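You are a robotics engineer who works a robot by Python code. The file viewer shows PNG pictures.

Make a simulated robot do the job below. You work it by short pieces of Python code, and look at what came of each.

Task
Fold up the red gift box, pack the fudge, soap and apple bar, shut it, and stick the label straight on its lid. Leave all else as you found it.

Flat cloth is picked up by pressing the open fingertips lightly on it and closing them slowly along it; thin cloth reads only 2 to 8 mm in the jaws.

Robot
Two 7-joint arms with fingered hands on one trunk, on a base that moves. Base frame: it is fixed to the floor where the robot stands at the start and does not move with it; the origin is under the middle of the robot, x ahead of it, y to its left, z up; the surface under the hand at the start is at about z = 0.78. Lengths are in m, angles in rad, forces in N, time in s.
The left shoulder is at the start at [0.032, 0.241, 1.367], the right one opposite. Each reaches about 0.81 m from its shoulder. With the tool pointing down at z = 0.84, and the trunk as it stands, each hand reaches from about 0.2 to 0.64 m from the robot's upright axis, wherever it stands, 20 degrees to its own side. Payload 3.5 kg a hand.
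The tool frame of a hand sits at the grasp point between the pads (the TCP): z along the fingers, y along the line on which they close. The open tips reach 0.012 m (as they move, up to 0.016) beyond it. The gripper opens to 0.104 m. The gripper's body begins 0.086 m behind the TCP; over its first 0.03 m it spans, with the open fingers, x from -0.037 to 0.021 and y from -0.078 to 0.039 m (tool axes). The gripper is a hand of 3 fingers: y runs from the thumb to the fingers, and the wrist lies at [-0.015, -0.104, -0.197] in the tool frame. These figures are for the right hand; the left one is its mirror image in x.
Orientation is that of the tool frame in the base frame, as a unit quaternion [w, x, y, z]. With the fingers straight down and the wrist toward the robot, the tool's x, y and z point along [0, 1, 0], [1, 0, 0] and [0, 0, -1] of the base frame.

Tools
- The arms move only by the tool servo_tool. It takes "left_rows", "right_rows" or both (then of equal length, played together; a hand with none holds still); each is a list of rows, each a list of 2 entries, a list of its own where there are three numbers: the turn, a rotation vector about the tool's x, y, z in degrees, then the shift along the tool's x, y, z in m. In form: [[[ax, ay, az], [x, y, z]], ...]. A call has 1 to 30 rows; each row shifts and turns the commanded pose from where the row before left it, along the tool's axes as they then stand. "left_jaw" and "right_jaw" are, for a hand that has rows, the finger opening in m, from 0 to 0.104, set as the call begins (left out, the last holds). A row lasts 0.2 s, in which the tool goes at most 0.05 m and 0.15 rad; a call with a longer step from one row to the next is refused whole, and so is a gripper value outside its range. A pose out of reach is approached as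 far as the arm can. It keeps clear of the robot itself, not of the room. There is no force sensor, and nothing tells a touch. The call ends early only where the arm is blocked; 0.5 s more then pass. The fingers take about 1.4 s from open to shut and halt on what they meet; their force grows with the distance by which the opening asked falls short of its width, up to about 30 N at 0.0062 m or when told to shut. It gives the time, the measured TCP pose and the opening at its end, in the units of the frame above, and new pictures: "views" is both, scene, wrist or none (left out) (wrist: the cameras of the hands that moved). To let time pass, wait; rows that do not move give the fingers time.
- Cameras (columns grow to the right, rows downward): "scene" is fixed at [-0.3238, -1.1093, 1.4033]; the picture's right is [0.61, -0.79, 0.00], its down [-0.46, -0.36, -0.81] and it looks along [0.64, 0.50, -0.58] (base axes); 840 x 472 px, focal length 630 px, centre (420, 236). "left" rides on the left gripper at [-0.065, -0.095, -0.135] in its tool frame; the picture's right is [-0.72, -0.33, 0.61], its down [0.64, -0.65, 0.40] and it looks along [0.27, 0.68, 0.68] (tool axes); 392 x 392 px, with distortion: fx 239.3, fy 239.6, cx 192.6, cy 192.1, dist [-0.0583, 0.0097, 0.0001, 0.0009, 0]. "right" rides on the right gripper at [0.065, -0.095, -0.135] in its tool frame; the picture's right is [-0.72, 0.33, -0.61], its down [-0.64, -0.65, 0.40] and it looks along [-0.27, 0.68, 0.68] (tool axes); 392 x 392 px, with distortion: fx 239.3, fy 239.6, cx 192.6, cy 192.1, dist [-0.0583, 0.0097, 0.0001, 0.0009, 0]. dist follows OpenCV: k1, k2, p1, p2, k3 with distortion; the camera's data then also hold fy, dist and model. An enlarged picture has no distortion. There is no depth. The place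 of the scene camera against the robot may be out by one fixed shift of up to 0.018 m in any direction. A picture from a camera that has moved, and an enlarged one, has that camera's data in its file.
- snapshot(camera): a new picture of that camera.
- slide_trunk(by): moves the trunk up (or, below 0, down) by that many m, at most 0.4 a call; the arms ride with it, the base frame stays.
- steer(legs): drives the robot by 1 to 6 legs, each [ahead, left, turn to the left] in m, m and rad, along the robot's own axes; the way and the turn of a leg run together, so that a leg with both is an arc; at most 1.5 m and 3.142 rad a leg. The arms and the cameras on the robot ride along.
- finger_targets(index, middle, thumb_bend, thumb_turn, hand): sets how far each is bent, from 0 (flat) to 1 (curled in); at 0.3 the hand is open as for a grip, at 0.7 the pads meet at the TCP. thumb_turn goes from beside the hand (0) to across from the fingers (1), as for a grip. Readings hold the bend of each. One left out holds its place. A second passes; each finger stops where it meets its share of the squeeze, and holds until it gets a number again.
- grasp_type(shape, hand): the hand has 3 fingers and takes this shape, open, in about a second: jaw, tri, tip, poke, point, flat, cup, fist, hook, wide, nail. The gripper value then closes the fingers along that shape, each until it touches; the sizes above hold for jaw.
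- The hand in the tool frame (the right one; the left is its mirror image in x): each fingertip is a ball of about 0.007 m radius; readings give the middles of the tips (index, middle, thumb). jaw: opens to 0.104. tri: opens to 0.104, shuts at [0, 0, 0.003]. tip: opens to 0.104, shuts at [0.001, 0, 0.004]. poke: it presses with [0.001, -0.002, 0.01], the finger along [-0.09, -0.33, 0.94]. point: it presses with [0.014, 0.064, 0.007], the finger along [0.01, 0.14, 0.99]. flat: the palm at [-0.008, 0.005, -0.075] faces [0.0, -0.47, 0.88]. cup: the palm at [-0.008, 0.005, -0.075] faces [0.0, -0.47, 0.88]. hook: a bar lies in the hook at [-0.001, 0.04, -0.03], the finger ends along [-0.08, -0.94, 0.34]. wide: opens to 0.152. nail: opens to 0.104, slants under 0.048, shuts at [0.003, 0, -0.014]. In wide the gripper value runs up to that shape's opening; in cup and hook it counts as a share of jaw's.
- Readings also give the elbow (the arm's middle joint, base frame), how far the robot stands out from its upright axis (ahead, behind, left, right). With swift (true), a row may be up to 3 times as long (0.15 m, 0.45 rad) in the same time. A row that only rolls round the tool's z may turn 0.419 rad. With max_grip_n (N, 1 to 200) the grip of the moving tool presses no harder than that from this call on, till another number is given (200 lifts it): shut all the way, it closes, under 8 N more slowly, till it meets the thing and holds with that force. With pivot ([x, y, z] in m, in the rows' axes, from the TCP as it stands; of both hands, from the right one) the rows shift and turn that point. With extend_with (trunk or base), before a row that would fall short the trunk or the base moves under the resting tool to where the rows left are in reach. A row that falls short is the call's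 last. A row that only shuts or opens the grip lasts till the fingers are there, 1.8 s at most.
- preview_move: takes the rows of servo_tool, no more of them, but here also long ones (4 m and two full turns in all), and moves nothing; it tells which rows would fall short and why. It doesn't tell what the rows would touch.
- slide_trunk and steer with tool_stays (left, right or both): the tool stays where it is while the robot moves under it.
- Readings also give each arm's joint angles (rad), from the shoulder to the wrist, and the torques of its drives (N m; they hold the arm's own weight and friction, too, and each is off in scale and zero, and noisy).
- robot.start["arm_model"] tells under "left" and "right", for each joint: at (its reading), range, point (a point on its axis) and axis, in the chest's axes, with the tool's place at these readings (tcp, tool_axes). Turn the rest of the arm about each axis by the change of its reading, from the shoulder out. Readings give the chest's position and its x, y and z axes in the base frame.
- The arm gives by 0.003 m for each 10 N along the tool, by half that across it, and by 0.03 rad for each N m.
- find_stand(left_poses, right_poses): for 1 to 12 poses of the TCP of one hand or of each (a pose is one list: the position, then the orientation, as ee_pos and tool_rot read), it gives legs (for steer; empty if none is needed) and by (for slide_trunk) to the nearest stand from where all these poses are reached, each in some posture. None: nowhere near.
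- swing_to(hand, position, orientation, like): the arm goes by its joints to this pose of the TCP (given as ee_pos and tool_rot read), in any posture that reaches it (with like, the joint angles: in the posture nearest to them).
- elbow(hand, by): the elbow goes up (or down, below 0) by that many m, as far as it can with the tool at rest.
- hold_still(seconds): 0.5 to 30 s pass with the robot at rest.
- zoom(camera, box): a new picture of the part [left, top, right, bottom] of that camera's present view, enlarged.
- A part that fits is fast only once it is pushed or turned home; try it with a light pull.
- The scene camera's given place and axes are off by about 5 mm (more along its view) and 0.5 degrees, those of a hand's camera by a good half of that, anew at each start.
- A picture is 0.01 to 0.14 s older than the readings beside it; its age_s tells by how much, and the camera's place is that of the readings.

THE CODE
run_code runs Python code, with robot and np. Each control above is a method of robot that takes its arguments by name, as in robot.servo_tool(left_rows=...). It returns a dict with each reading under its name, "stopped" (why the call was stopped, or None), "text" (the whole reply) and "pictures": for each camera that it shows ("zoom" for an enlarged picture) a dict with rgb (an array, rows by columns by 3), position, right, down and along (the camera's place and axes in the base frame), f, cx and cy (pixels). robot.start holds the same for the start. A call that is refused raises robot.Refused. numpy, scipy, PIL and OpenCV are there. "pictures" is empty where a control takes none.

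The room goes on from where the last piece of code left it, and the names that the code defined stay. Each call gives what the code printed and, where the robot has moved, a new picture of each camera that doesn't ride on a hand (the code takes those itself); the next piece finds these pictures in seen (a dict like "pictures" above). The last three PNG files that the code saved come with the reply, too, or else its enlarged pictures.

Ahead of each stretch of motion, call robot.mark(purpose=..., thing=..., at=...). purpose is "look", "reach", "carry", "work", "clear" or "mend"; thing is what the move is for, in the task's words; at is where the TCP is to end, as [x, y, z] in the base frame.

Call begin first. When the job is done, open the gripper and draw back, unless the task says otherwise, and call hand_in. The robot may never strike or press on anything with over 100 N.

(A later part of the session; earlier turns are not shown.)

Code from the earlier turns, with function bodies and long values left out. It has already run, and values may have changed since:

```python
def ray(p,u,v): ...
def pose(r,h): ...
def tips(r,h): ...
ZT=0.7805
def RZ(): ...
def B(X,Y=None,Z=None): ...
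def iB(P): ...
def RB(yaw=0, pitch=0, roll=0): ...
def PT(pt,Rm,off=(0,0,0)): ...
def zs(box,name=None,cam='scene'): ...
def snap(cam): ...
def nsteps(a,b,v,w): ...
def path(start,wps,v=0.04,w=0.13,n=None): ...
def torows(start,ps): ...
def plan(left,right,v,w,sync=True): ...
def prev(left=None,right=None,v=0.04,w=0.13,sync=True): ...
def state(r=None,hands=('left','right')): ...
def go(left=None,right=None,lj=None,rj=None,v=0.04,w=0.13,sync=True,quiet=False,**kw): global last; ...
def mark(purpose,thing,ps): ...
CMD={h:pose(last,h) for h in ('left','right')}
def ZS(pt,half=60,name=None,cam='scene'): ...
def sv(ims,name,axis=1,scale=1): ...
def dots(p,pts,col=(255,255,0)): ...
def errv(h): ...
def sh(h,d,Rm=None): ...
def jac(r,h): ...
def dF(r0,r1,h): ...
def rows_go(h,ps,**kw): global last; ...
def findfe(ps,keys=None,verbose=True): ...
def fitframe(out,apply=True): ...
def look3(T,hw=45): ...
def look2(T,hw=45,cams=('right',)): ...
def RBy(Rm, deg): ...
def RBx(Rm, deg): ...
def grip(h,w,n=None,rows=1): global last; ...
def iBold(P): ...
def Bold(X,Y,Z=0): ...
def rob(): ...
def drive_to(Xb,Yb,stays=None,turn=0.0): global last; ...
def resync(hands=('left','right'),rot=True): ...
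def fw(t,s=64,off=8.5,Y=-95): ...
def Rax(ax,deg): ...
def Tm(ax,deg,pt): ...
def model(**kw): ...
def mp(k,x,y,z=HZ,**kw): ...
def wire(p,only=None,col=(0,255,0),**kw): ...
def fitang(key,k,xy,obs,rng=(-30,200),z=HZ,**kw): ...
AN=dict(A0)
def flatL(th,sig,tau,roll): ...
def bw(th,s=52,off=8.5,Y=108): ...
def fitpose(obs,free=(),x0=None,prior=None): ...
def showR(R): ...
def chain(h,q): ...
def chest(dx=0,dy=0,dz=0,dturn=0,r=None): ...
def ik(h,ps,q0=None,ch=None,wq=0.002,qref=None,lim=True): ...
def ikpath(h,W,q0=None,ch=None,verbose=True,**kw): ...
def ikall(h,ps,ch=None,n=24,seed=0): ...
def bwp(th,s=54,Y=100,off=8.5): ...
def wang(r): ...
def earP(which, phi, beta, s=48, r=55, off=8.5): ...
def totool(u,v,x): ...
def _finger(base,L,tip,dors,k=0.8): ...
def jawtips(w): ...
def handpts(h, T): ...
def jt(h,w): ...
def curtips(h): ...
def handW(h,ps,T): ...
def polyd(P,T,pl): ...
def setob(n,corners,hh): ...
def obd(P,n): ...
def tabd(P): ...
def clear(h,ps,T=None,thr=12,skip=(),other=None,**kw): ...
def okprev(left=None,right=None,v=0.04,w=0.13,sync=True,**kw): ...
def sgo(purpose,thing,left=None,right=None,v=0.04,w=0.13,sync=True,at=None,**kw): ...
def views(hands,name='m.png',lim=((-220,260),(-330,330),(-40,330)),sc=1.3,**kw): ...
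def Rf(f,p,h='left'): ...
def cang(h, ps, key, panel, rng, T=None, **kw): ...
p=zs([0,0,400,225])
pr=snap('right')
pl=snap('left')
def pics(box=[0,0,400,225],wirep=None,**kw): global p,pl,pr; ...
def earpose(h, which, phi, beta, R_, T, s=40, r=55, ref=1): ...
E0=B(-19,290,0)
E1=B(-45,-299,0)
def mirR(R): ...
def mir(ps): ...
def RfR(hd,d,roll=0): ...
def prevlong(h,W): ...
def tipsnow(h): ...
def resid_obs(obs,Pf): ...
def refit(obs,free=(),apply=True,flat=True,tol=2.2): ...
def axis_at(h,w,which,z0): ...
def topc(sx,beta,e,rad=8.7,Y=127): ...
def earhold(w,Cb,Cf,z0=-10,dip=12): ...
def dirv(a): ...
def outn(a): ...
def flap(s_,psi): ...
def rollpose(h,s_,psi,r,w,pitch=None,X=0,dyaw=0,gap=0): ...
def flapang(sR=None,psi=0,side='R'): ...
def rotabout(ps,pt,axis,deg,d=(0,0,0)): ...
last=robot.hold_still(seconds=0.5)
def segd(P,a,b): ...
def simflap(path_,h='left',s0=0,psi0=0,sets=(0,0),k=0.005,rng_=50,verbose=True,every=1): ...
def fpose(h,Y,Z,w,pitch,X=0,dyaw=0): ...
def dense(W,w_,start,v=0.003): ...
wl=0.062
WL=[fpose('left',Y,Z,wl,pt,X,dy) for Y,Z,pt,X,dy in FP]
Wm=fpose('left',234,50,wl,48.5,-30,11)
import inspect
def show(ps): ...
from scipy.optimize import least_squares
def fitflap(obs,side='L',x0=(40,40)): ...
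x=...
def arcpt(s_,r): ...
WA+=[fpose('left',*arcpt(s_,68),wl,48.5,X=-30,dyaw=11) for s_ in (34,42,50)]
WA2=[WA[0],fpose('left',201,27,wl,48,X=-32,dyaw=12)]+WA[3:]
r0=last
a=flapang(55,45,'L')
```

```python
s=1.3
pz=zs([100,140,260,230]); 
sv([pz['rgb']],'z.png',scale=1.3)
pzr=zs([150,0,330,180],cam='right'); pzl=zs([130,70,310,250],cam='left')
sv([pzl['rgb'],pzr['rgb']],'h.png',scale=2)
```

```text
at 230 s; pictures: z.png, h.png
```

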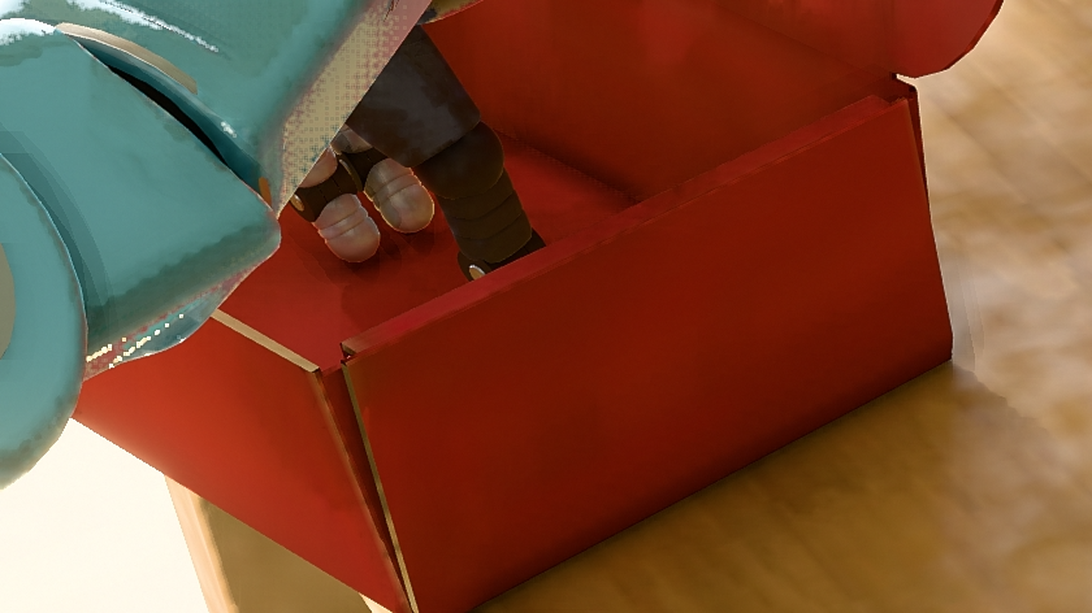

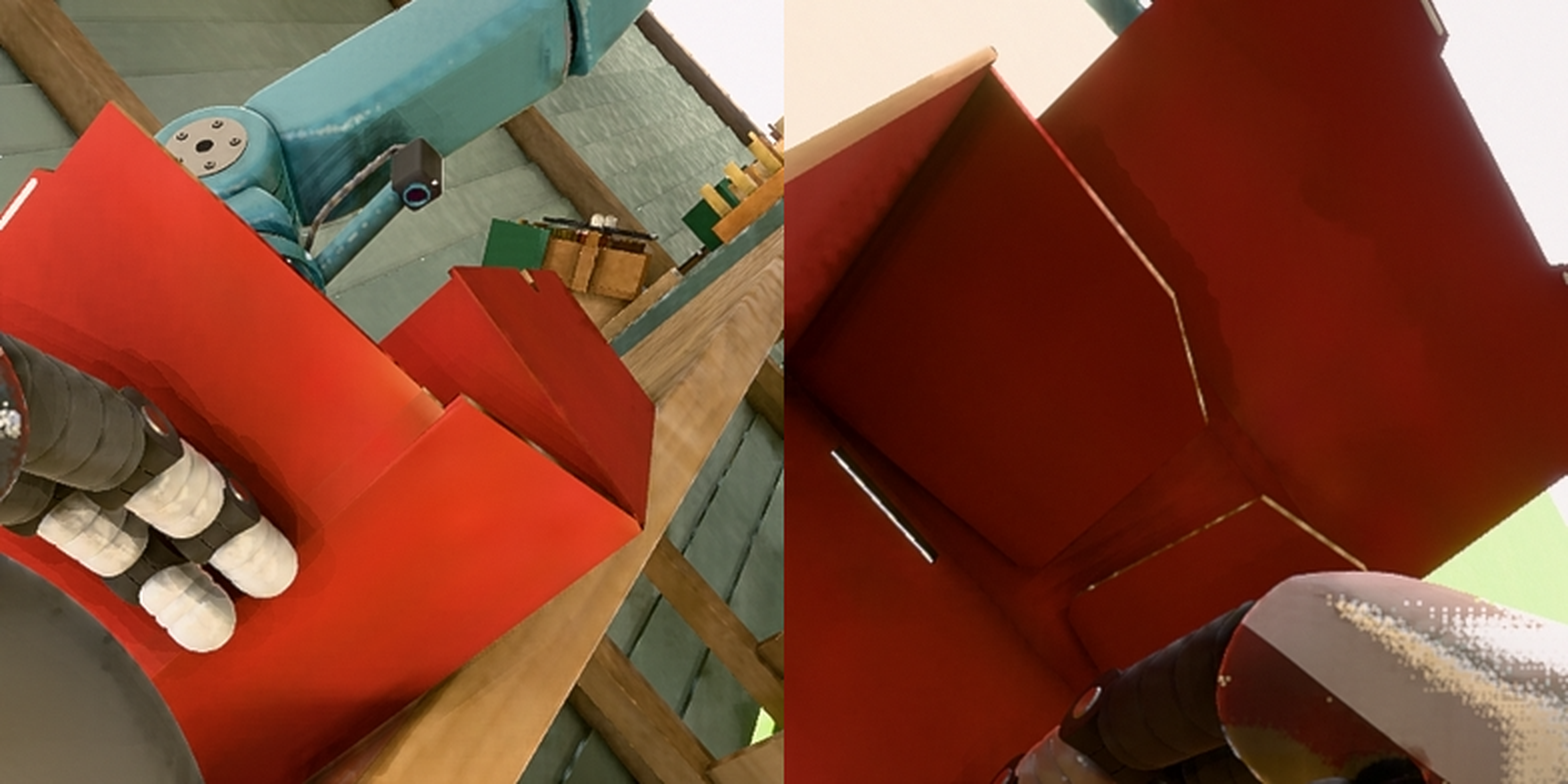

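```python
AN.update(flapang(45,45,'L'))
def S_(u,v,s=1.3): return (u/s,v/s)
def L_(u,v): return (u/2,v/2)
def R_(u,v): return ((u-784)/2,v/2)
obs=[(pz,S_(951,358),'floor',(82,-126,0)),(pz,S_(346,364),'sR',(-82,-203,0)),(pz,S_(907,99),'sR',(82,-203,0)),
(pz,S_(319,371),'f',(-158.5,-122,1.4)),(pz,S_(895,74),'b',(159,-114,2.8)),
(p,S_(392,100),'lid',(317,114,2.8)),(p,S_(606,174),'lid',(317,-114,2.8)),
(pzl,L_(641,528),'floor',(-82,126,0)),(pzl,L_(462,395),'sL',(-82,203,0)),(pzl,L_(109,100),'iL',(-75,285,0)),(pzl,L_(453,268),'f',(-158.5,122,0)),
(p,S_(117,299),'iL',(-75,285,2.8)),(p,S_(322,232),'iL',(75,285,2.8)),
(pzr,R_(993,50),'f',(-158.5,122,2.8)),(pzr,R_(1174,297),'efL',(-152.5,175,2.8)),(pzr,R_(1207,422),'efL',(-140,199,2.8)),(pzr,R_(1263,497),'ebL',(140,199,2.8)),
(pzr,R_(833,454),'floor',(-59,116.5,2.8)),(pzr,R_(933,561),'floor',(-27,116.5,2.8))]
x=refit(obs,free=['f','b','lid','efL','ebL','sL','mL','iL'],apply=False)
```

```text
pose [  4.3 -22.    0.1   0.    0.    2.6] {'f': np.float64(84.0), 'b': np.float64(83.7), 'lid': np.float64(-0.5), 'efL': np.float64(78.7), 'ebL': np.float64(77.0), 'sL': np.float64(40.4), 'mL': np.float64(30.6), 'iL': np.float64(7.3)} rms 0.74
  res [0.6, 0.9, 1.6, 1.3, 1.7, 0.8, 0.5, 0.1, 0.7, 1.7, 1.7, 1.2, 1.0, 2.8, 1.0, 0.8, 1.2, 2.7, 1.4]
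at 230 s; pictures: none, as the robot has not moved
```

```python
x=refit(obs,free=['f','b','lid','efL','ebL','sL','mL','iL'],apply=True)
print(show(CMD['left']),show(CMD['right'])); state()
print('edge',iB([*E0[:2],ZT]).round(),iB([*E1[:2],ZT]).round())
for psi in (60,80,100,122,152):
    print(psi,clear('right',pose(last,'right'),thr=25,skip=('floor','table'),**flapang(88,psi,'L')))
Wr=[(fpose('left',92,114,wl,46.),wl,70),(fpose('left',68,92,wl,28),wl,90)]+[(rollpose('left',89,psi,r,w,pt)[0],w,psi) for psi,r,w,pt in ((100,54,.058,23),(122,54,.058,14),(152,52,.032,5))]
for ps,w,psi in Wr:
    print(show(ps),clear('left',ps,jt('left',w),thr=30,skip=('sL','mL','iL','efL','ebL'),other=(pose(last,'right'),None),**flapang(88,psi,'L')))
```

```text
pose [  4.3 -22.    0.1   0.    0.    2.6] {'f': np.float64(84.0), 'b': np.float64(83.7), 'lid': np.float64(-0.5), 'efL': np.float64(78.7), 'ebL': np.float64(77.0), 'sL': np.float64(40.4), 'mL': np.float64(30.6), 'iL': np.float64(7.3)} rms 0.74
  res [0.6, 0.9, 1.6, 1.3, 1.7, 0.8, 0.5, 0.1, 0.7, 1.7, 1.7, 1.2, 1.0, 2.8, 1.0, 0.8, 1.2, 2.7, 1.4]
  applied
([-29.5, 226.3, 22.0], 'z', [0.11, -0.74, -0.66], 'y', [0.1, -0.66, 0.75]) ([13.3, 4.4, 8.5], 'z', [0.1, 0.0, -0.99], 'y', [0.06, 1.0, 0.01])
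t 229.8 stopped None
  left tcp [-30.4 227.6  23.6] err [-0.9  1.3  1.6] rot err [-0.1  0.  -0. ] w 0.0659 elbow [-316.  456.  153.]
    tips box [[-31.2, 196.7, 52.4], [-15.0, 199.3, 51.2], [-33.9, 251.0, -7.5]] tool [[-5.3, 41.7, 3.7], [11.1, 40.7, 4.4], [0.0, -39.0, 2.8]]
    q [-0.129, 0.358, 0.164, 1.581, 1.927, -1.33, -1.738] tau [3.27, 3.88, 1.14, 4.53, 1.07, 0.01, 0.13]
  right tcp [14.5  5.3 14.3] err [1.2 0.9 5.8] rot err [-0.3 -0.4  0.1] w 0.0509 elbow [-248. -231.  201.]
    tips box [[10.9, 35.9, 10.2], [28.3, 38.8, 11.7], [13.8, -27.5, 11.2]] tool [[6.1, 30.2, 3.9], [-11.1, 34.3, 4.3], [-1.1, -32.8, 2.8]]
    q [0.735, 0.276, -0.859, 1.466, 1.126, -1.244, -1.056] tau [4.95, -1.17, 0.41, 1.96, -0.03, -0.04, 0.04]
edge [ 31. 309.   0.] [-121. -261.    0.]
60 {'iL': 'palm 22'}
80 {'iL': 'm1 4'}
100 {'iL': 'm1 -9'}
122 {'iL': 'm2 -9'}
152 {'iL': 'm2 23'}
([-0.0, 121.1, 89.2], 'z', [0.0, -0.72, -0.69], 'y', [0.0, -0.69, 0.72]) {}
([0.0, 103.3, 77.4], 'z', [0.0, -0.47, -0.88], 'y', [0.0, -0.88, 0.47]) {'hand': 'm2 13'}
([0.0, 101.4, 73.0], 'z', [0.0, -0.39, -0.92], 'y', [0.0, -0.92, 0.39]) {'hand': 'm2 7'}
([0.0, 105.8, 57.1], 'z', [0.0, -0.24, -0.97], 'y', [0.0, -0.97, 0.24]) {'hand': 'm2 0'}
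([0.0, 110.6, 41.4], 'z', [0.0, -0.09, -1.0], 'y', [0.0, -1.0, 0.09]) {'floor': 't3 27', 'table': 't3 29', 'hand': 'm2 3'}
at 230 s; pictures: none, as the robot has not moved
```

```python
RR=CMD['right'][1]
for wr,Yr in ((0.03,-14),(0.03,-20),(0.02,-20),(0.04,-22)):
    psR=(B(13,Yr,13.5),RR); T=jt('right',wr)
    print(wr,Yr,[clear('right',psR,T,thr=25,skip=('floor','table'),**flapang(88,psi,'L')) for psi in (80,100,122)],[clear('left',ps,jt('left',w),thr=30,skip=('sL','mL','iL','efL','ebL','floor','table'),other=(psR,T),**flapang(88,psi,'L')) for ps,w,psi in Wr])
WB=[fpose('left',*arcpt(50,70),wl,47,X=-26,dyaw=8),fpose('left',*arcpt(62,72),wl,44,X=-18,dyaw=6),fpose('left',*arcpt(74,76),wl,42,X=-8,dyaw=3),fpose('left',140,96,wl,44,X=0,dyaw=0),fpose('left',118,116,wl,48),fpose('left',92,114,wl,46)]
for w_ in WB: print(show(w_),clear('left',w_,jt('left',wl),thr=20,skip=('sL','mL','iL','efL','ebL')))
_=ikpath('left',WB+[w[0] for w in Wr[1:]])
```

```text
0.03 -14 [{'iL': 'm1 22'}, {'iL': 'm1 12'}, {'iL': 'm1 12'}] [{}, {'hand': 'm2 30'}, {'hand': 'm2 25'}, {'hand': 'm2 19'}, {'hand': 'm1 23'}]
0.03 -20 [{}, {'iL': 'm1 17'}, {'iL': 'm1 18'}] [{}, {}, {'hand': 'm2 30'}, {'hand': 'm2 25'}, {'hand': 'm1 29'}]
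0.02 -20 [{}, {'iL': 'm1 19'}, {'iL': 'm1 21'}] [{}, {}, {}, {'hand': 'm2 27'}, {}]
0.04 -22 [{}, {'iL': 'm1 16'}, {'iL': 'm1 16'}] [{}, {}, {}, {'hand': 'm2 24'}, {'hand': 'm2 28'}]
([-30.0, 204.9, 24.2], 'z', [0.1, -0.72, -0.68], 'y', [0.09, -0.68, 0.73]) {}
([-21.1, 196.1, 37.2], 'z', [0.07, -0.69, -0.72], 'y', [0.08, -0.72, 0.69]) {}
([-9.6, 184.9, 49.4], 'z', [0.04, -0.67, -0.74], 'y', [0.04, -0.74, 0.67]) {'table': 't3 19'}
([-0.0, 169.9, 72.3], 'z', [0.0, -0.69, -0.72], 'y', [0.0, -0.72, 0.69]) {}
([-0.0, 146.2, 90.2], 'z', [0.0, -0.74, -0.67], 'y', [0.0, -0.67, 0.74]) {}
([-0.0, 121.1, 89.2], 'z', [0.0, -0.72, -0.69], 'y', [0.0, -0.69, 0.72]) {}
 q [-0.12  0.34  0.12  1.63  1.86 -1.27 -1.69] e 0.0 elbow [-315.  450.  149.] wrist [-45. 420.  82.]
 q [-0.08  0.37  0.08  1.69  1.8  -1.25 -1.59] e 0.0 elbow [-301.  455.  151.] wrist [-28. 409. 106.]
 q [-0.    0.39  0.03  1.69  1.76 -1.27 -1.51] e 0.0 elbow [-278.  455.  152.] wrist [ -5. 395. 126.]
 q [ 0.08  0.39 -0.    1.68  1.78 -1.3  -1.47] e 0.0 elbow [-256.  449.  152.] wrist [ 15. 382. 142.]
 q [ 0.09  0.35 -0.02  1.7   1.8  -1.29 -1.45] e 0.0 elbow [-255.  435.  147.] wrist [ 15. 363. 145.]
 q [ 0.12  0.32 -0.07  1.72  1.72 -1.24 -1.4 ] e 0.0 elbow [-250.  424.  144.] wrist [ 15. 336. 151.]
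 q [ 0.21  0.34 -0.21  1.86  1.33 -1.24 -1.05] e 0.0 elbow [-226.  420.  148.] wrist [ 15. 288. 202.]
 q [ 0.24  0.34 -0.25  1.88  1.23 -1.27 -0.97] e 0.0 elbow [-217.  418.  150.] wrist [ 15. 275. 214.]
 q [ 0.29  0.35 -0.33  1.89  1.08 -1.33 -0.86] e 0.0 elbow [-204.  414.  153.] wrist [ 15. 255. 223.]
 q [ 0.35  0.34 -0.41  1.88  0.95 -1.4  -0.77] e 0.0 elbow [-191.  407.  156.] wrist [ 15. 232. 229.]
at 230 s; pictures: none, as the robot has not moved
```

```python
sgo('work','red gift box: hold the floor',right=[(B(13,-14,5.5),RR)],rj=0.03,v=0.006,w=0.1)
r0=last
sgo('work','red gift box: left side wall up',left=WB[:3],v=0.014,w=0.1,at=WB[-1])
print('dF',dF(r0,last,'left'),dF(r0,last,'right'))
pics([0,0,400,225],wirep=['lid','sR','floor','iL'],**flapang(78,35,'L'))
a=flapang(78,35,'L')
sv([wire(pl,only=['sL','iL','floor'],**a),wire(pr,only=['efL','ebL','floor','f'],efL=88,ebL=88)],'h.png',scale=2)
```

```text
4 rows: every row is in reach
t 231.4 stopped None
  right tcp [12.5 -9.6 13.8] err [-0.5  4.4  8.3] rot err [-0.9 -0.3  0.1] w 0.0271 elbow [-253. -241.  200.]
    tips box [[8.0, 7.3, 11.4], [24.7, 5.3, 13.5], [10.8, -17.4, 14.7]] tool [[5.8, 16.5, 2.2], [-11.1, 15.6, 1.9], [1.1, -7.9, -1.2]]
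    q [0.726, 0.309, -0.84, 1.468, 1.162, -1.244, -1.093] tau [6.94, 2.33, 1.12, 1.86, -1.08, -0.54, -0.05]
5 rows: every row is in reach
t 233.1 stopped None
  left tcp [-10.8 185.3  50.9] err [-1.2  0.4  1.5] rot err [-0.2 -0.   0. ] w 0.0619 elbow [-278.  460.  155.]
    tips box [[-15.5, 153.8, 72.5], [1.6, 155.1, 73.8], [-12.2, 212.3, 22.6]] tool [[-6.3, 37.6, 5.0], [10.8, 38.2, 3.7], [0.0, -39.0, 2.8]]
    q [-0.003, 0.401, 0.031, 1.7, 1.77, -1.267, -1.503] tau [4.08, 3.15, 1.64, 4.07, 1.09, -0.03, 0.11]
dF [-0.5  1.5  0.2] [-0.2 -1.9  5.8]
at 233 s; pictures: scene, s.png, h.png
```

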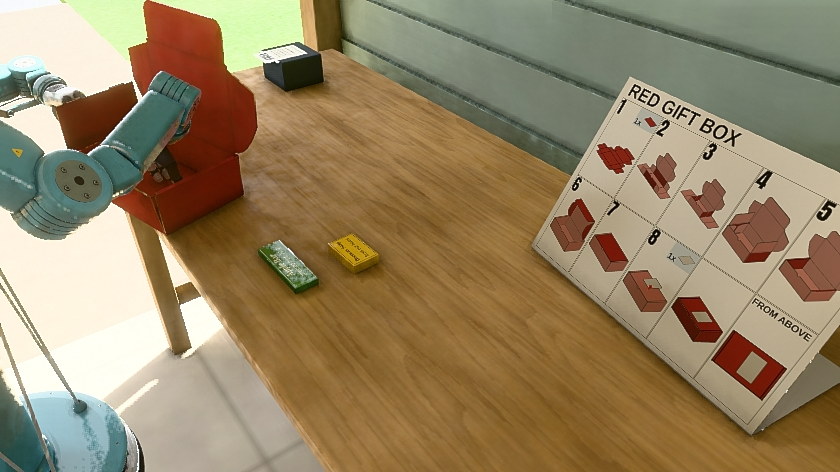

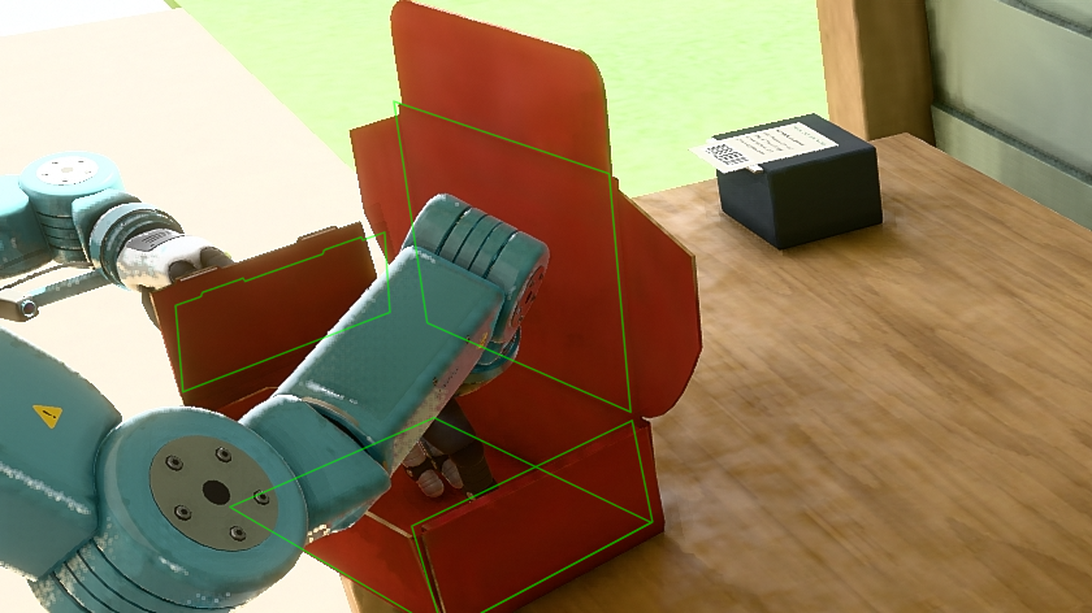

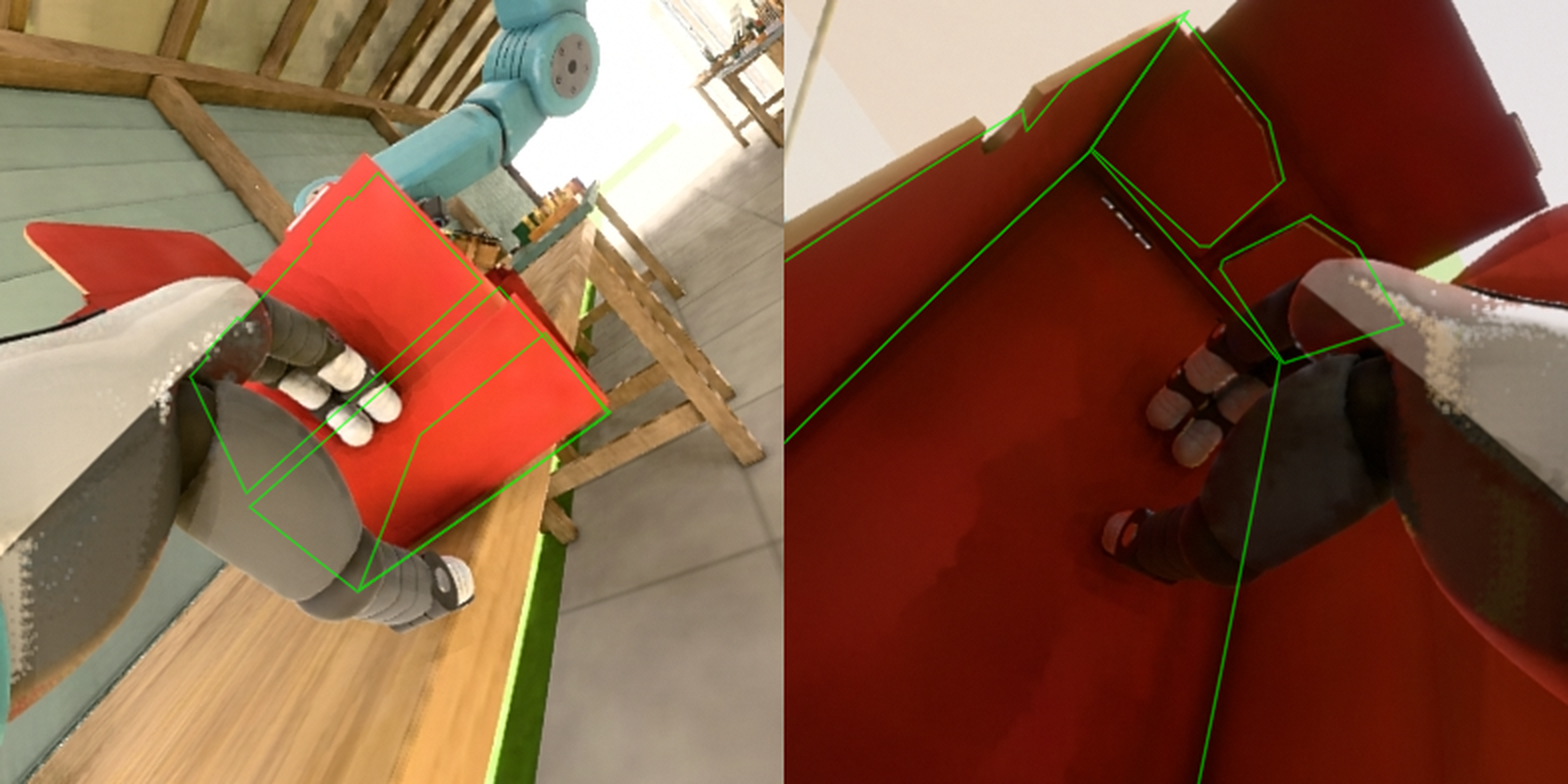

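```python
AN.update(flapang(65,35,'L'))
obs=[(p,S_(663,531),'floor',(82,-126,0)),(p,S_(422,533),'sR',(-82,-203,0)),(p,S_(646,427),'sR',(82,-203,0)),
(p,S_(398,103),'lid',(317,114,2.8)),(p,S_(615,178),'lid',(317,-114,2.8)),
(pl,L_(607,402),'floor',(-82,126,0)),(pl,L_(506,295),'sL',(-82,203,0)),(pl,L_(365,154),'iL',(-75,285,0)),
(p,S_(152,292),'iL',(-75,285,2.8)),(p,S_(360,225),'iL',(75,285,2.8)),
(pr,R_(1180,20),'f',(-158.5,122,2.8)),(pr,R_(1263,128),'efL',(-152.5,175,2.8)),(pr,R_(1278,182),'efL',(-140,199,2.8)),(pr,R_(1305,223),'ebL',(140,199,2.8)),
(pr,R_(1103,198),'floor',(-59,116.5,2.8)),(pr,R_(1150,248),'floor',(-27,116.5,2.8))]
x=refit(obs,free=['f','b','efL','ebL','sL','mL','iL'],apply=True)
state()
for psi in (60,80,100,122,152):
    print(psi,clear('right',pose(last,'right'),thr=25,skip=('floor','table'),**flapang(88,psi,'L')))
Wr=[(fpose('left',92,114,wl,46.),wl,70),(fpose('left',68,92,wl,28),wl,90)]+[(rollpose('left',89,psi,r,w,pt)[0],w,psi) for psi,r,w,pt in ((100,54,.058,23),(122,54,.058,14),(152,52,.032,5))]
for ps,w,psi in Wr:
    print(show(ps),clear('left',ps,jt('left',w),thr=30,skip=('sL','mL','iL','efL','ebL'),other=(pose(last,'right'),None),**flapang(88,psi,'L')))
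print('edge',iB([*E0[:2],ZT]).round(),iB([*E1[:2],ZT]).round())
```

```text
pose [ -1.3 -13.1   0.1  -0.   -0.    0. ] {'f': np.float64(85.2), 'b': np.float64(84.1), 'efL': np.float64(79.6), 'ebL': np.float64(85.7), 'sL': np.float64(67.3), 'mL': np.float64(1.5), 'iL': np.float64(26.0)} rms 0.59
  res [0.8, 1.3, 1.1, 1.8, 1.0, 1.1, 1.5, 1.2, 1.8, 1.5, 0.7, 0.5, 0.3, 0.1, 1.0, 0.9]
  applied
t 233.1 stopped None
  left tcp [ -9.3 198.4  50.9] err [-1.2  0.4  1.5] rot err [-0.2 -0.   0. ] w 0.0619 elbow [-276.  473.  155.]
    tips box [[-14.0, 166.9, 72.5], [3.1, 168.2, 73.8], [-10.7, 225.4, 22.6]] tool [[-6.3, 37.6, 5.0], [10.8, 38.2, 3.7], [0.0, -39.0, 2.8]]
    q [-0.003, 0.401, 0.031, 1.7, 1.77, -1.267, -1.503] tau [4.08, 3.15, 1.64, 4.07, 1.09, -0.03, 0.11]
  right tcp [15.3  3.6 14.7] err [1.  4.5 9.2] rot err [-0.7 -0.4  0.1] w 0.0331 elbow [-249. -229.  203.]
    tips box [[11.7, 32.2, 10.0], [27.9, 24.5, 12.2], [13.7, -21.7, 10.4]] tool [[6.0, 28.2, 4.7], [-10.8, 21.6, 4.2], [0.4, -25.4, 3.7]]
    q [0.731, 0.309, -0.841, 1.471, 1.159, -1.251, -1.087] tau [4.51, 2.29, -0.32, 0.49, -1.28, -0.67, 0.02]
60 {'iL': 'palm 24'}
80 {'iL': 'm1 6'}
100 {'iL': 'm1 -4'}
122 {'iL': 'm1 -4'}
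152 {}
([-0.0, 121.1, 89.2], 'z', [0.0, -0.72, -0.69], 'y', [0.0, -0.69, 0.72]) {}
([-0.0, 103.3, 77.4], 'z', [0.0, -0.47, -0.88], 'y', [0.0, -0.88, 0.47]) {'hand': 'm2 15'}
([-0.0, 101.4, 73.0], 'z', [0.0, -0.39, -0.92], 'y', [0.0, -0.92, 0.39]) {'hand': 'm2 10'}
([-0.0, 105.8, 57.1], 'z', [0.0, -0.24, -0.97], 'y', [0.0, -0.97, 0.24]) {'hand': 'm2 5'}
([-0.0, 110.6, 41.4], 'z', [0.0, -0.09, -1.0], 'y', [0.0, -1.0, 0.09]) {'floor': 't3 27', 'table': 't3 29', 'hand': 'm1 8'}
edge [ 33. 322.   0.] [-120. -247.    0.]
at 233 s; pictures: none, as the robot has not moved
```

```python
th=iB(tips(last,'right'))[2]
P1=rotabout(CMD['right'],th,(1,0,0),10,d=(0,2,2.5))
print(show(P1)); _=ikpath('right',[P1])
sgo('work','red gift box: hold the floor',right=[P1],v=0.01,w=0.09)
P2=(P1[0]+RZ()@np.array([0,-8,-2.5])/1000,P1[1])
sgo(None,None,right=[P2],rj=0.002,v=0.003,w=0.09)
pics([0,0,400,225],wirep=['lid','sR','floor','iL'])
sv([wire(pl,only=['sL','iL','floor']),wire(pr,only=['efL','ebL','floor','f'])],'h.png',scale=2)
```

```text
([14.3, 1.6, 11.7], 'z', [0.1, 0.17, -0.98], 'y', [0.06, 0.98, 0.18])
 q [ 0.68  0.32 -0.75  1.4   1.32 -1.22 -1.25] e 0.0 elbow [-262. -228.  193.] wrist [   2. -136.  187.]
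2 rows: every row is in reach
t 234.1 stopped None
  right tcp [15.4  0.2 20.5] err [ 1.1 -1.4  8.8] rot err [ 0.4 -0.2  0. ] w 0.0319 elbow [-260. -231.  195.]
    tips box [[11.8, 23.2, 19.5], [28.0, 21.2, 21.2], [13.9, -24.4, 13.3]] tool [[5.6, 22.2, 4.4], [-10.8, 21.6, 4.2], [0.1, -25.5, 2.8]]
    q [0.689, 0.326, -0.759, 1.424, 1.319, -1.22, -1.223] tau [4.42, -1.03, -1.15, 1.49, -0.42, -0.13, 0.08]
3 rows: every row is in reach
t 235.2 stopped None
  right tcp [14.4 -8.7 17.8] err [ 0.1 -2.3  8.6] rot err [ 0.4 -0.2  0. ] w 0.009 elbow [-263. -237.  196.]
    tips box [[9.1, 1.4, 15.0], [26.4, -2.0, 17.0], [13.7, -24.0, 11.9]] tool [[6.4, 9.1, 3.9], [-11.2, 7.2, 3.2], [0.0, -16.1, 3.1]]
    q [0.688, 0.34, -0.75, 1.417, 1.333, -1.227, -1.243] tau [3.22, -1.76, -1.39, 1.34, -0.31, 0.22, -0.02]
at 235 s; pictures: scene, s.png, h.png
```

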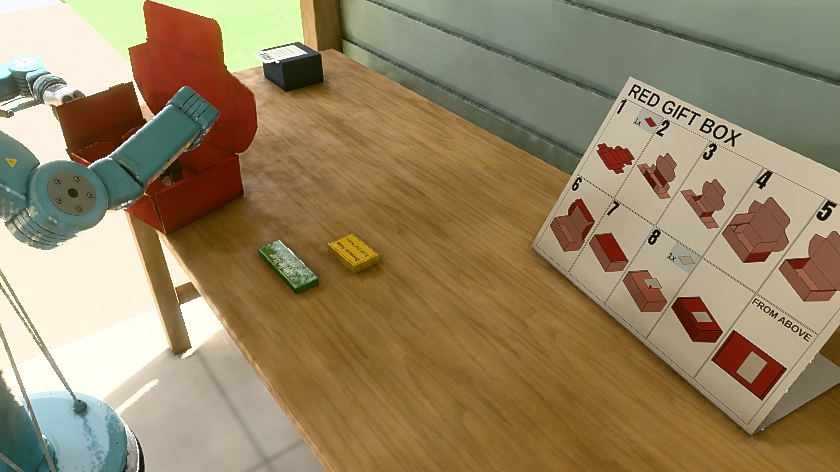

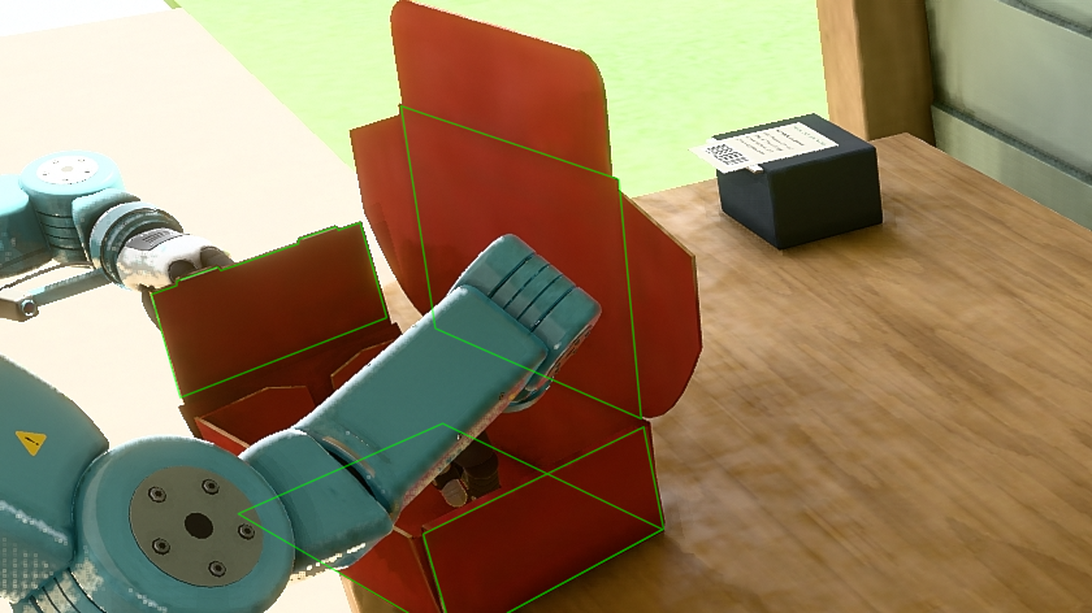

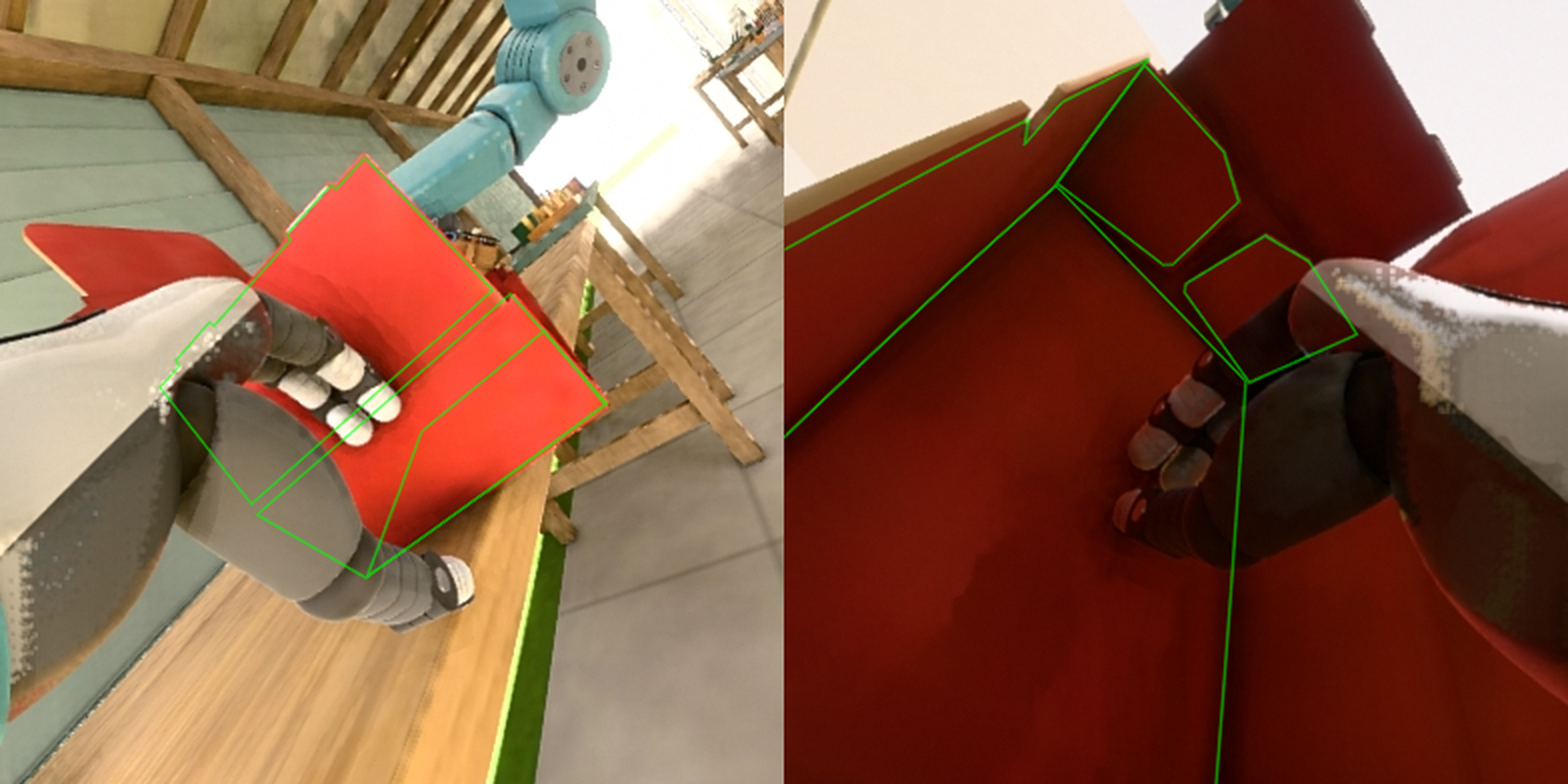

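```python
print([clear('right',pose(last,'right'),thr=30,skip=('floor','table'),**flapang(88,psi,'L')) for psi in (80,100,122)])
WB=[fpose('left',150,82,wl,42,X=-4,dyaw=2),fpose('left',136,99,wl,44,X=0,dyaw=0),fpose('left',116,115,wl,48),fpose('left',92,114,wl,46)]
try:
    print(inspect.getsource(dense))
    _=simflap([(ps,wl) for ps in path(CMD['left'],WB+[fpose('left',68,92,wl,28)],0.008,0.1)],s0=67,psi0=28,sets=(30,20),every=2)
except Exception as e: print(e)
r0=last
sgo('work','red gift box: left inner wall rolled in',left=WB,v=0.014,w=0.1,at=Wr[-1][0])
print('dF',dF(r0,last,'left'),dF(r0,last,'right'))
a=flapang(85,65,'L')
pics([0,0,400,225],wirep=['lid','sR','floor','iL'],**a)
sv([wire(pl,only=['sL','iL','floor'],**a),wire(pr,only=['efL','ebL','floor','f'],efL=88,ebL=88)],'h.png',scale=2)
```

```text
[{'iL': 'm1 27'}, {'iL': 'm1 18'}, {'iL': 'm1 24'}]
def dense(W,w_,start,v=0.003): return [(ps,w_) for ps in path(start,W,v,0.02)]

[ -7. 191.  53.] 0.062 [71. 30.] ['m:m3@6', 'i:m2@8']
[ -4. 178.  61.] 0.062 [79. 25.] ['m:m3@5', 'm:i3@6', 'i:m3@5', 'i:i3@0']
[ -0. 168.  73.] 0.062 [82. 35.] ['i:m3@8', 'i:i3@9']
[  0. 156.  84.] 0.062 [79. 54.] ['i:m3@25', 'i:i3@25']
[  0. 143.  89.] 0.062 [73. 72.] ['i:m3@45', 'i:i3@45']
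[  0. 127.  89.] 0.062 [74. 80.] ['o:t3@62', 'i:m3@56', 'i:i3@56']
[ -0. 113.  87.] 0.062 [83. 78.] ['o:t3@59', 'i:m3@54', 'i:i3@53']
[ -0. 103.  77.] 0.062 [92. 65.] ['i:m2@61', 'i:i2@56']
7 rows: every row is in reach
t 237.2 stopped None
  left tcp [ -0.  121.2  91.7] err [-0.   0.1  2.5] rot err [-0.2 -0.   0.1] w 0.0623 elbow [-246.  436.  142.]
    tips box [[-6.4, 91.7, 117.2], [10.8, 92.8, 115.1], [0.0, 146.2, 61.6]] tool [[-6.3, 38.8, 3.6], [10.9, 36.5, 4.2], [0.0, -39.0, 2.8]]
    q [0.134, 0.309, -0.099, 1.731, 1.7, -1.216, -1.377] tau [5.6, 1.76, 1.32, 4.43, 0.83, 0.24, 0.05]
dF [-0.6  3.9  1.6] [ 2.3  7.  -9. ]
at 237 s; pictures: scene, s.png, h.png
```

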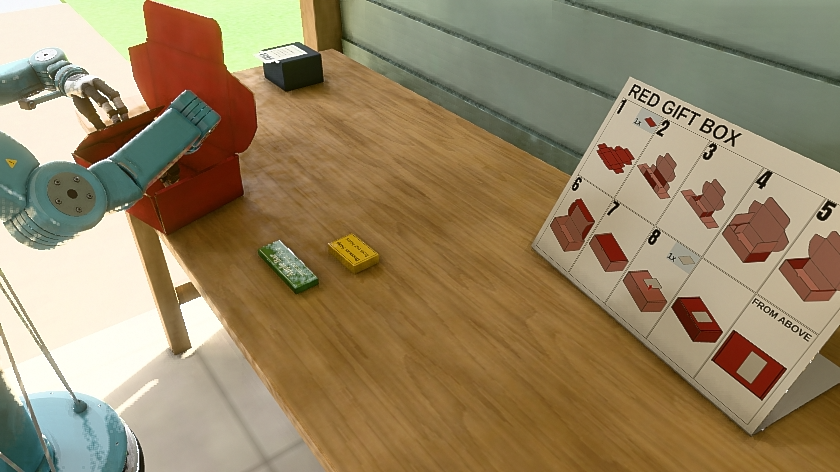

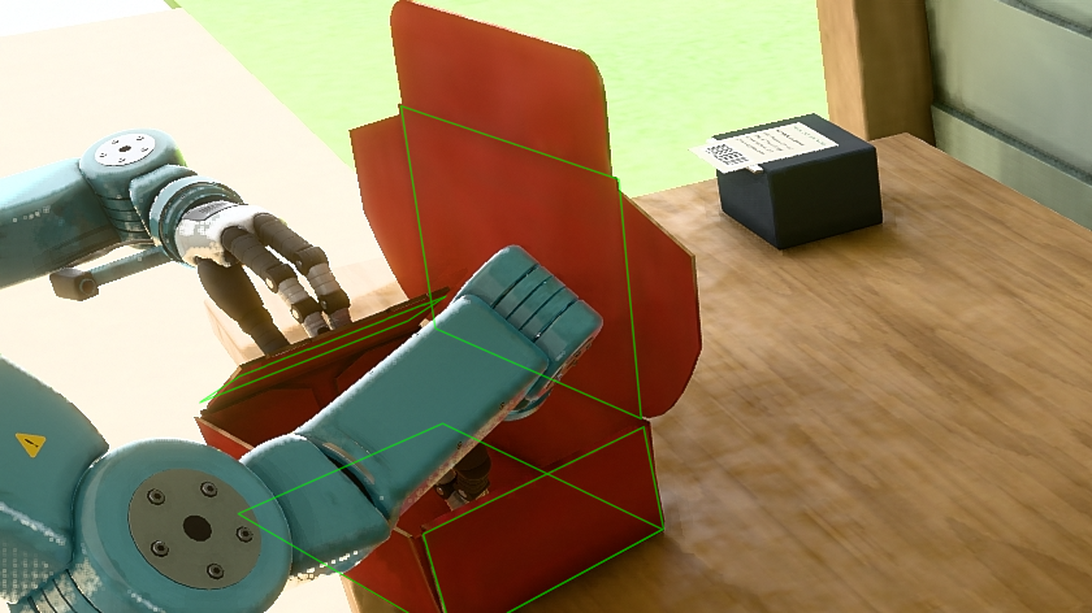

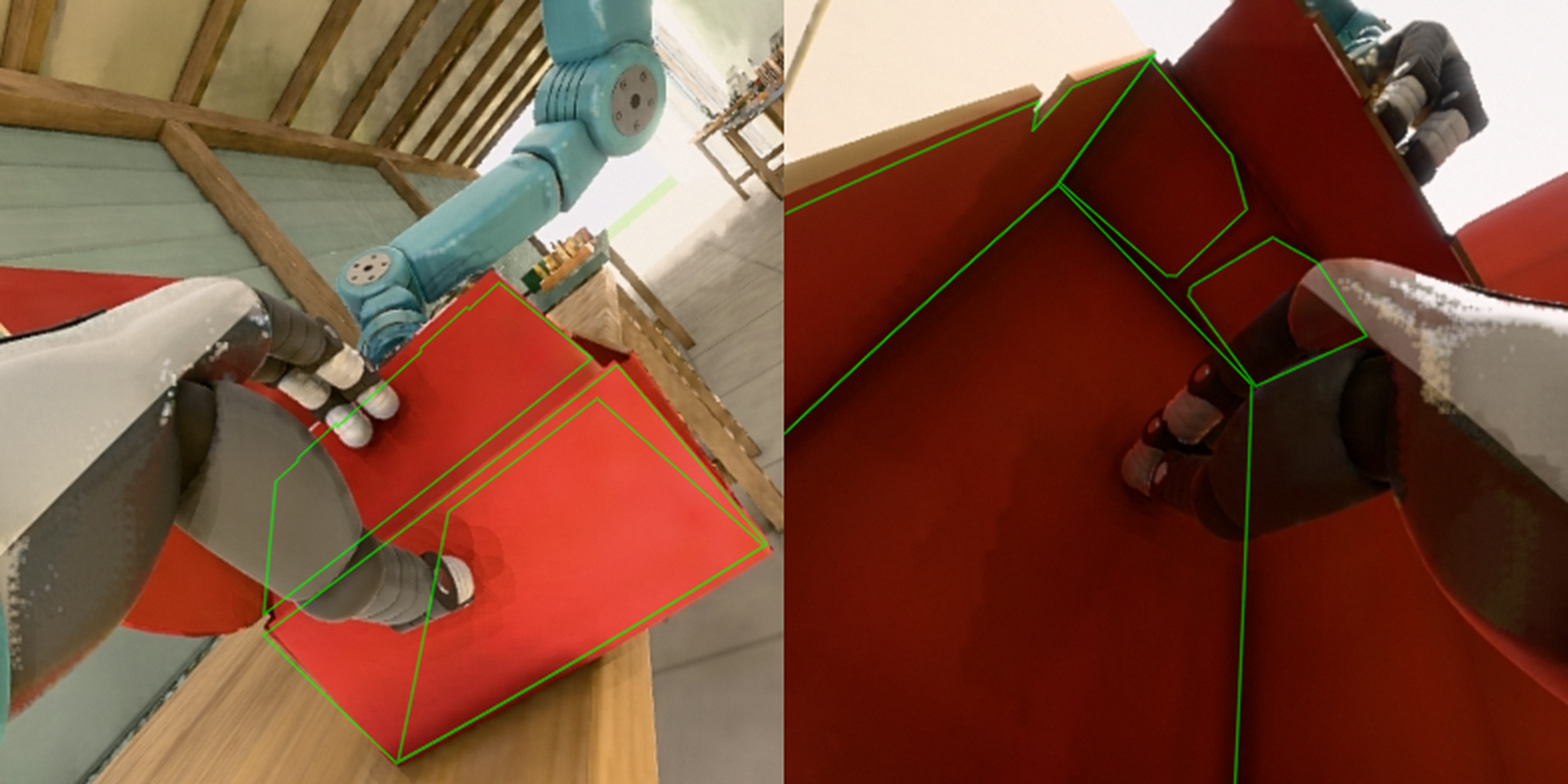

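```python
state(hands=('right',))
Wr=[fpose('left',72,96,wl,31)]+[rollpose('left',89,psi,r,w,pt)[0] for psi,r,w,pt in ((100,54,.058,23),(122,54,.058,14))]
r0=last
sgo('work','red gift box: left inner wall rolled in',left=Wr,lj=0.058,v=0.012,w=0.1,max_grip_n=20)
print('dF',dF(r0,last,'left'),dF(r0,last,'right'))
a=flapang(89,122,'L')
pics([0,0,400,225],wirep=['lid','sR','floor','iL'],**a)
sv([wire(pl,only=['sL','iL','floor'],**a),wire(pr,only=['iL','floor','f'],**a)],'h.png',scale=2)
```

```text
t 237.2 stopped None
  right tcp [15.1 -5.4 12.8] err [0.7 1.  3.6] rot err [-0.5 -0.2  0.1] w 0.0002 elbow [-263. -232.  193.]
    tips box [[9.5, -5.7, 9.7], [24.8, -2.2, 10.4], [16.8, -6.3, 12.2]] tool [[5.8, -1.2, 2.4], [-9.2, 3.3, 4.0], [-1.7, -0.9, 0.6]]
    q [0.679, 0.332, -0.749, 1.4, 1.346, -1.218, -1.267] tau [6.87, 0.53, 0.9, 2.9, -0.27, -0.15, 0.08]
6 rows: every row is in reach
t 238.9 stopped None
  left tcp [ -0.5 105.8  58.4] err [-0.5 -0.1  1.3] rot err [-0.4 -0.3  0. ] w 0.0589 elbow [-191.  431.  157.]
    tips box [[-6.2, 68.5, 64.1], [11.3, 67.7, 63.6], [-0.7, 141.6, 46.5]] tool [[-5.7, 37.5, 3.7], [11.8, 38.2, 4.4], [-0.2, -37.7, 2.6]]
    q [0.332, 0.379, -0.405, 1.88, 1.098, -1.269, -0.813] tau [7.32, 2.96, 2.09, 3.02, -0.05, 0.26, 0.01]
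dF [-2.9 -1.8  1.8] [-0.1  0.1 -0. ]
at 239 s; pictures: scene, s.png, h.png
```

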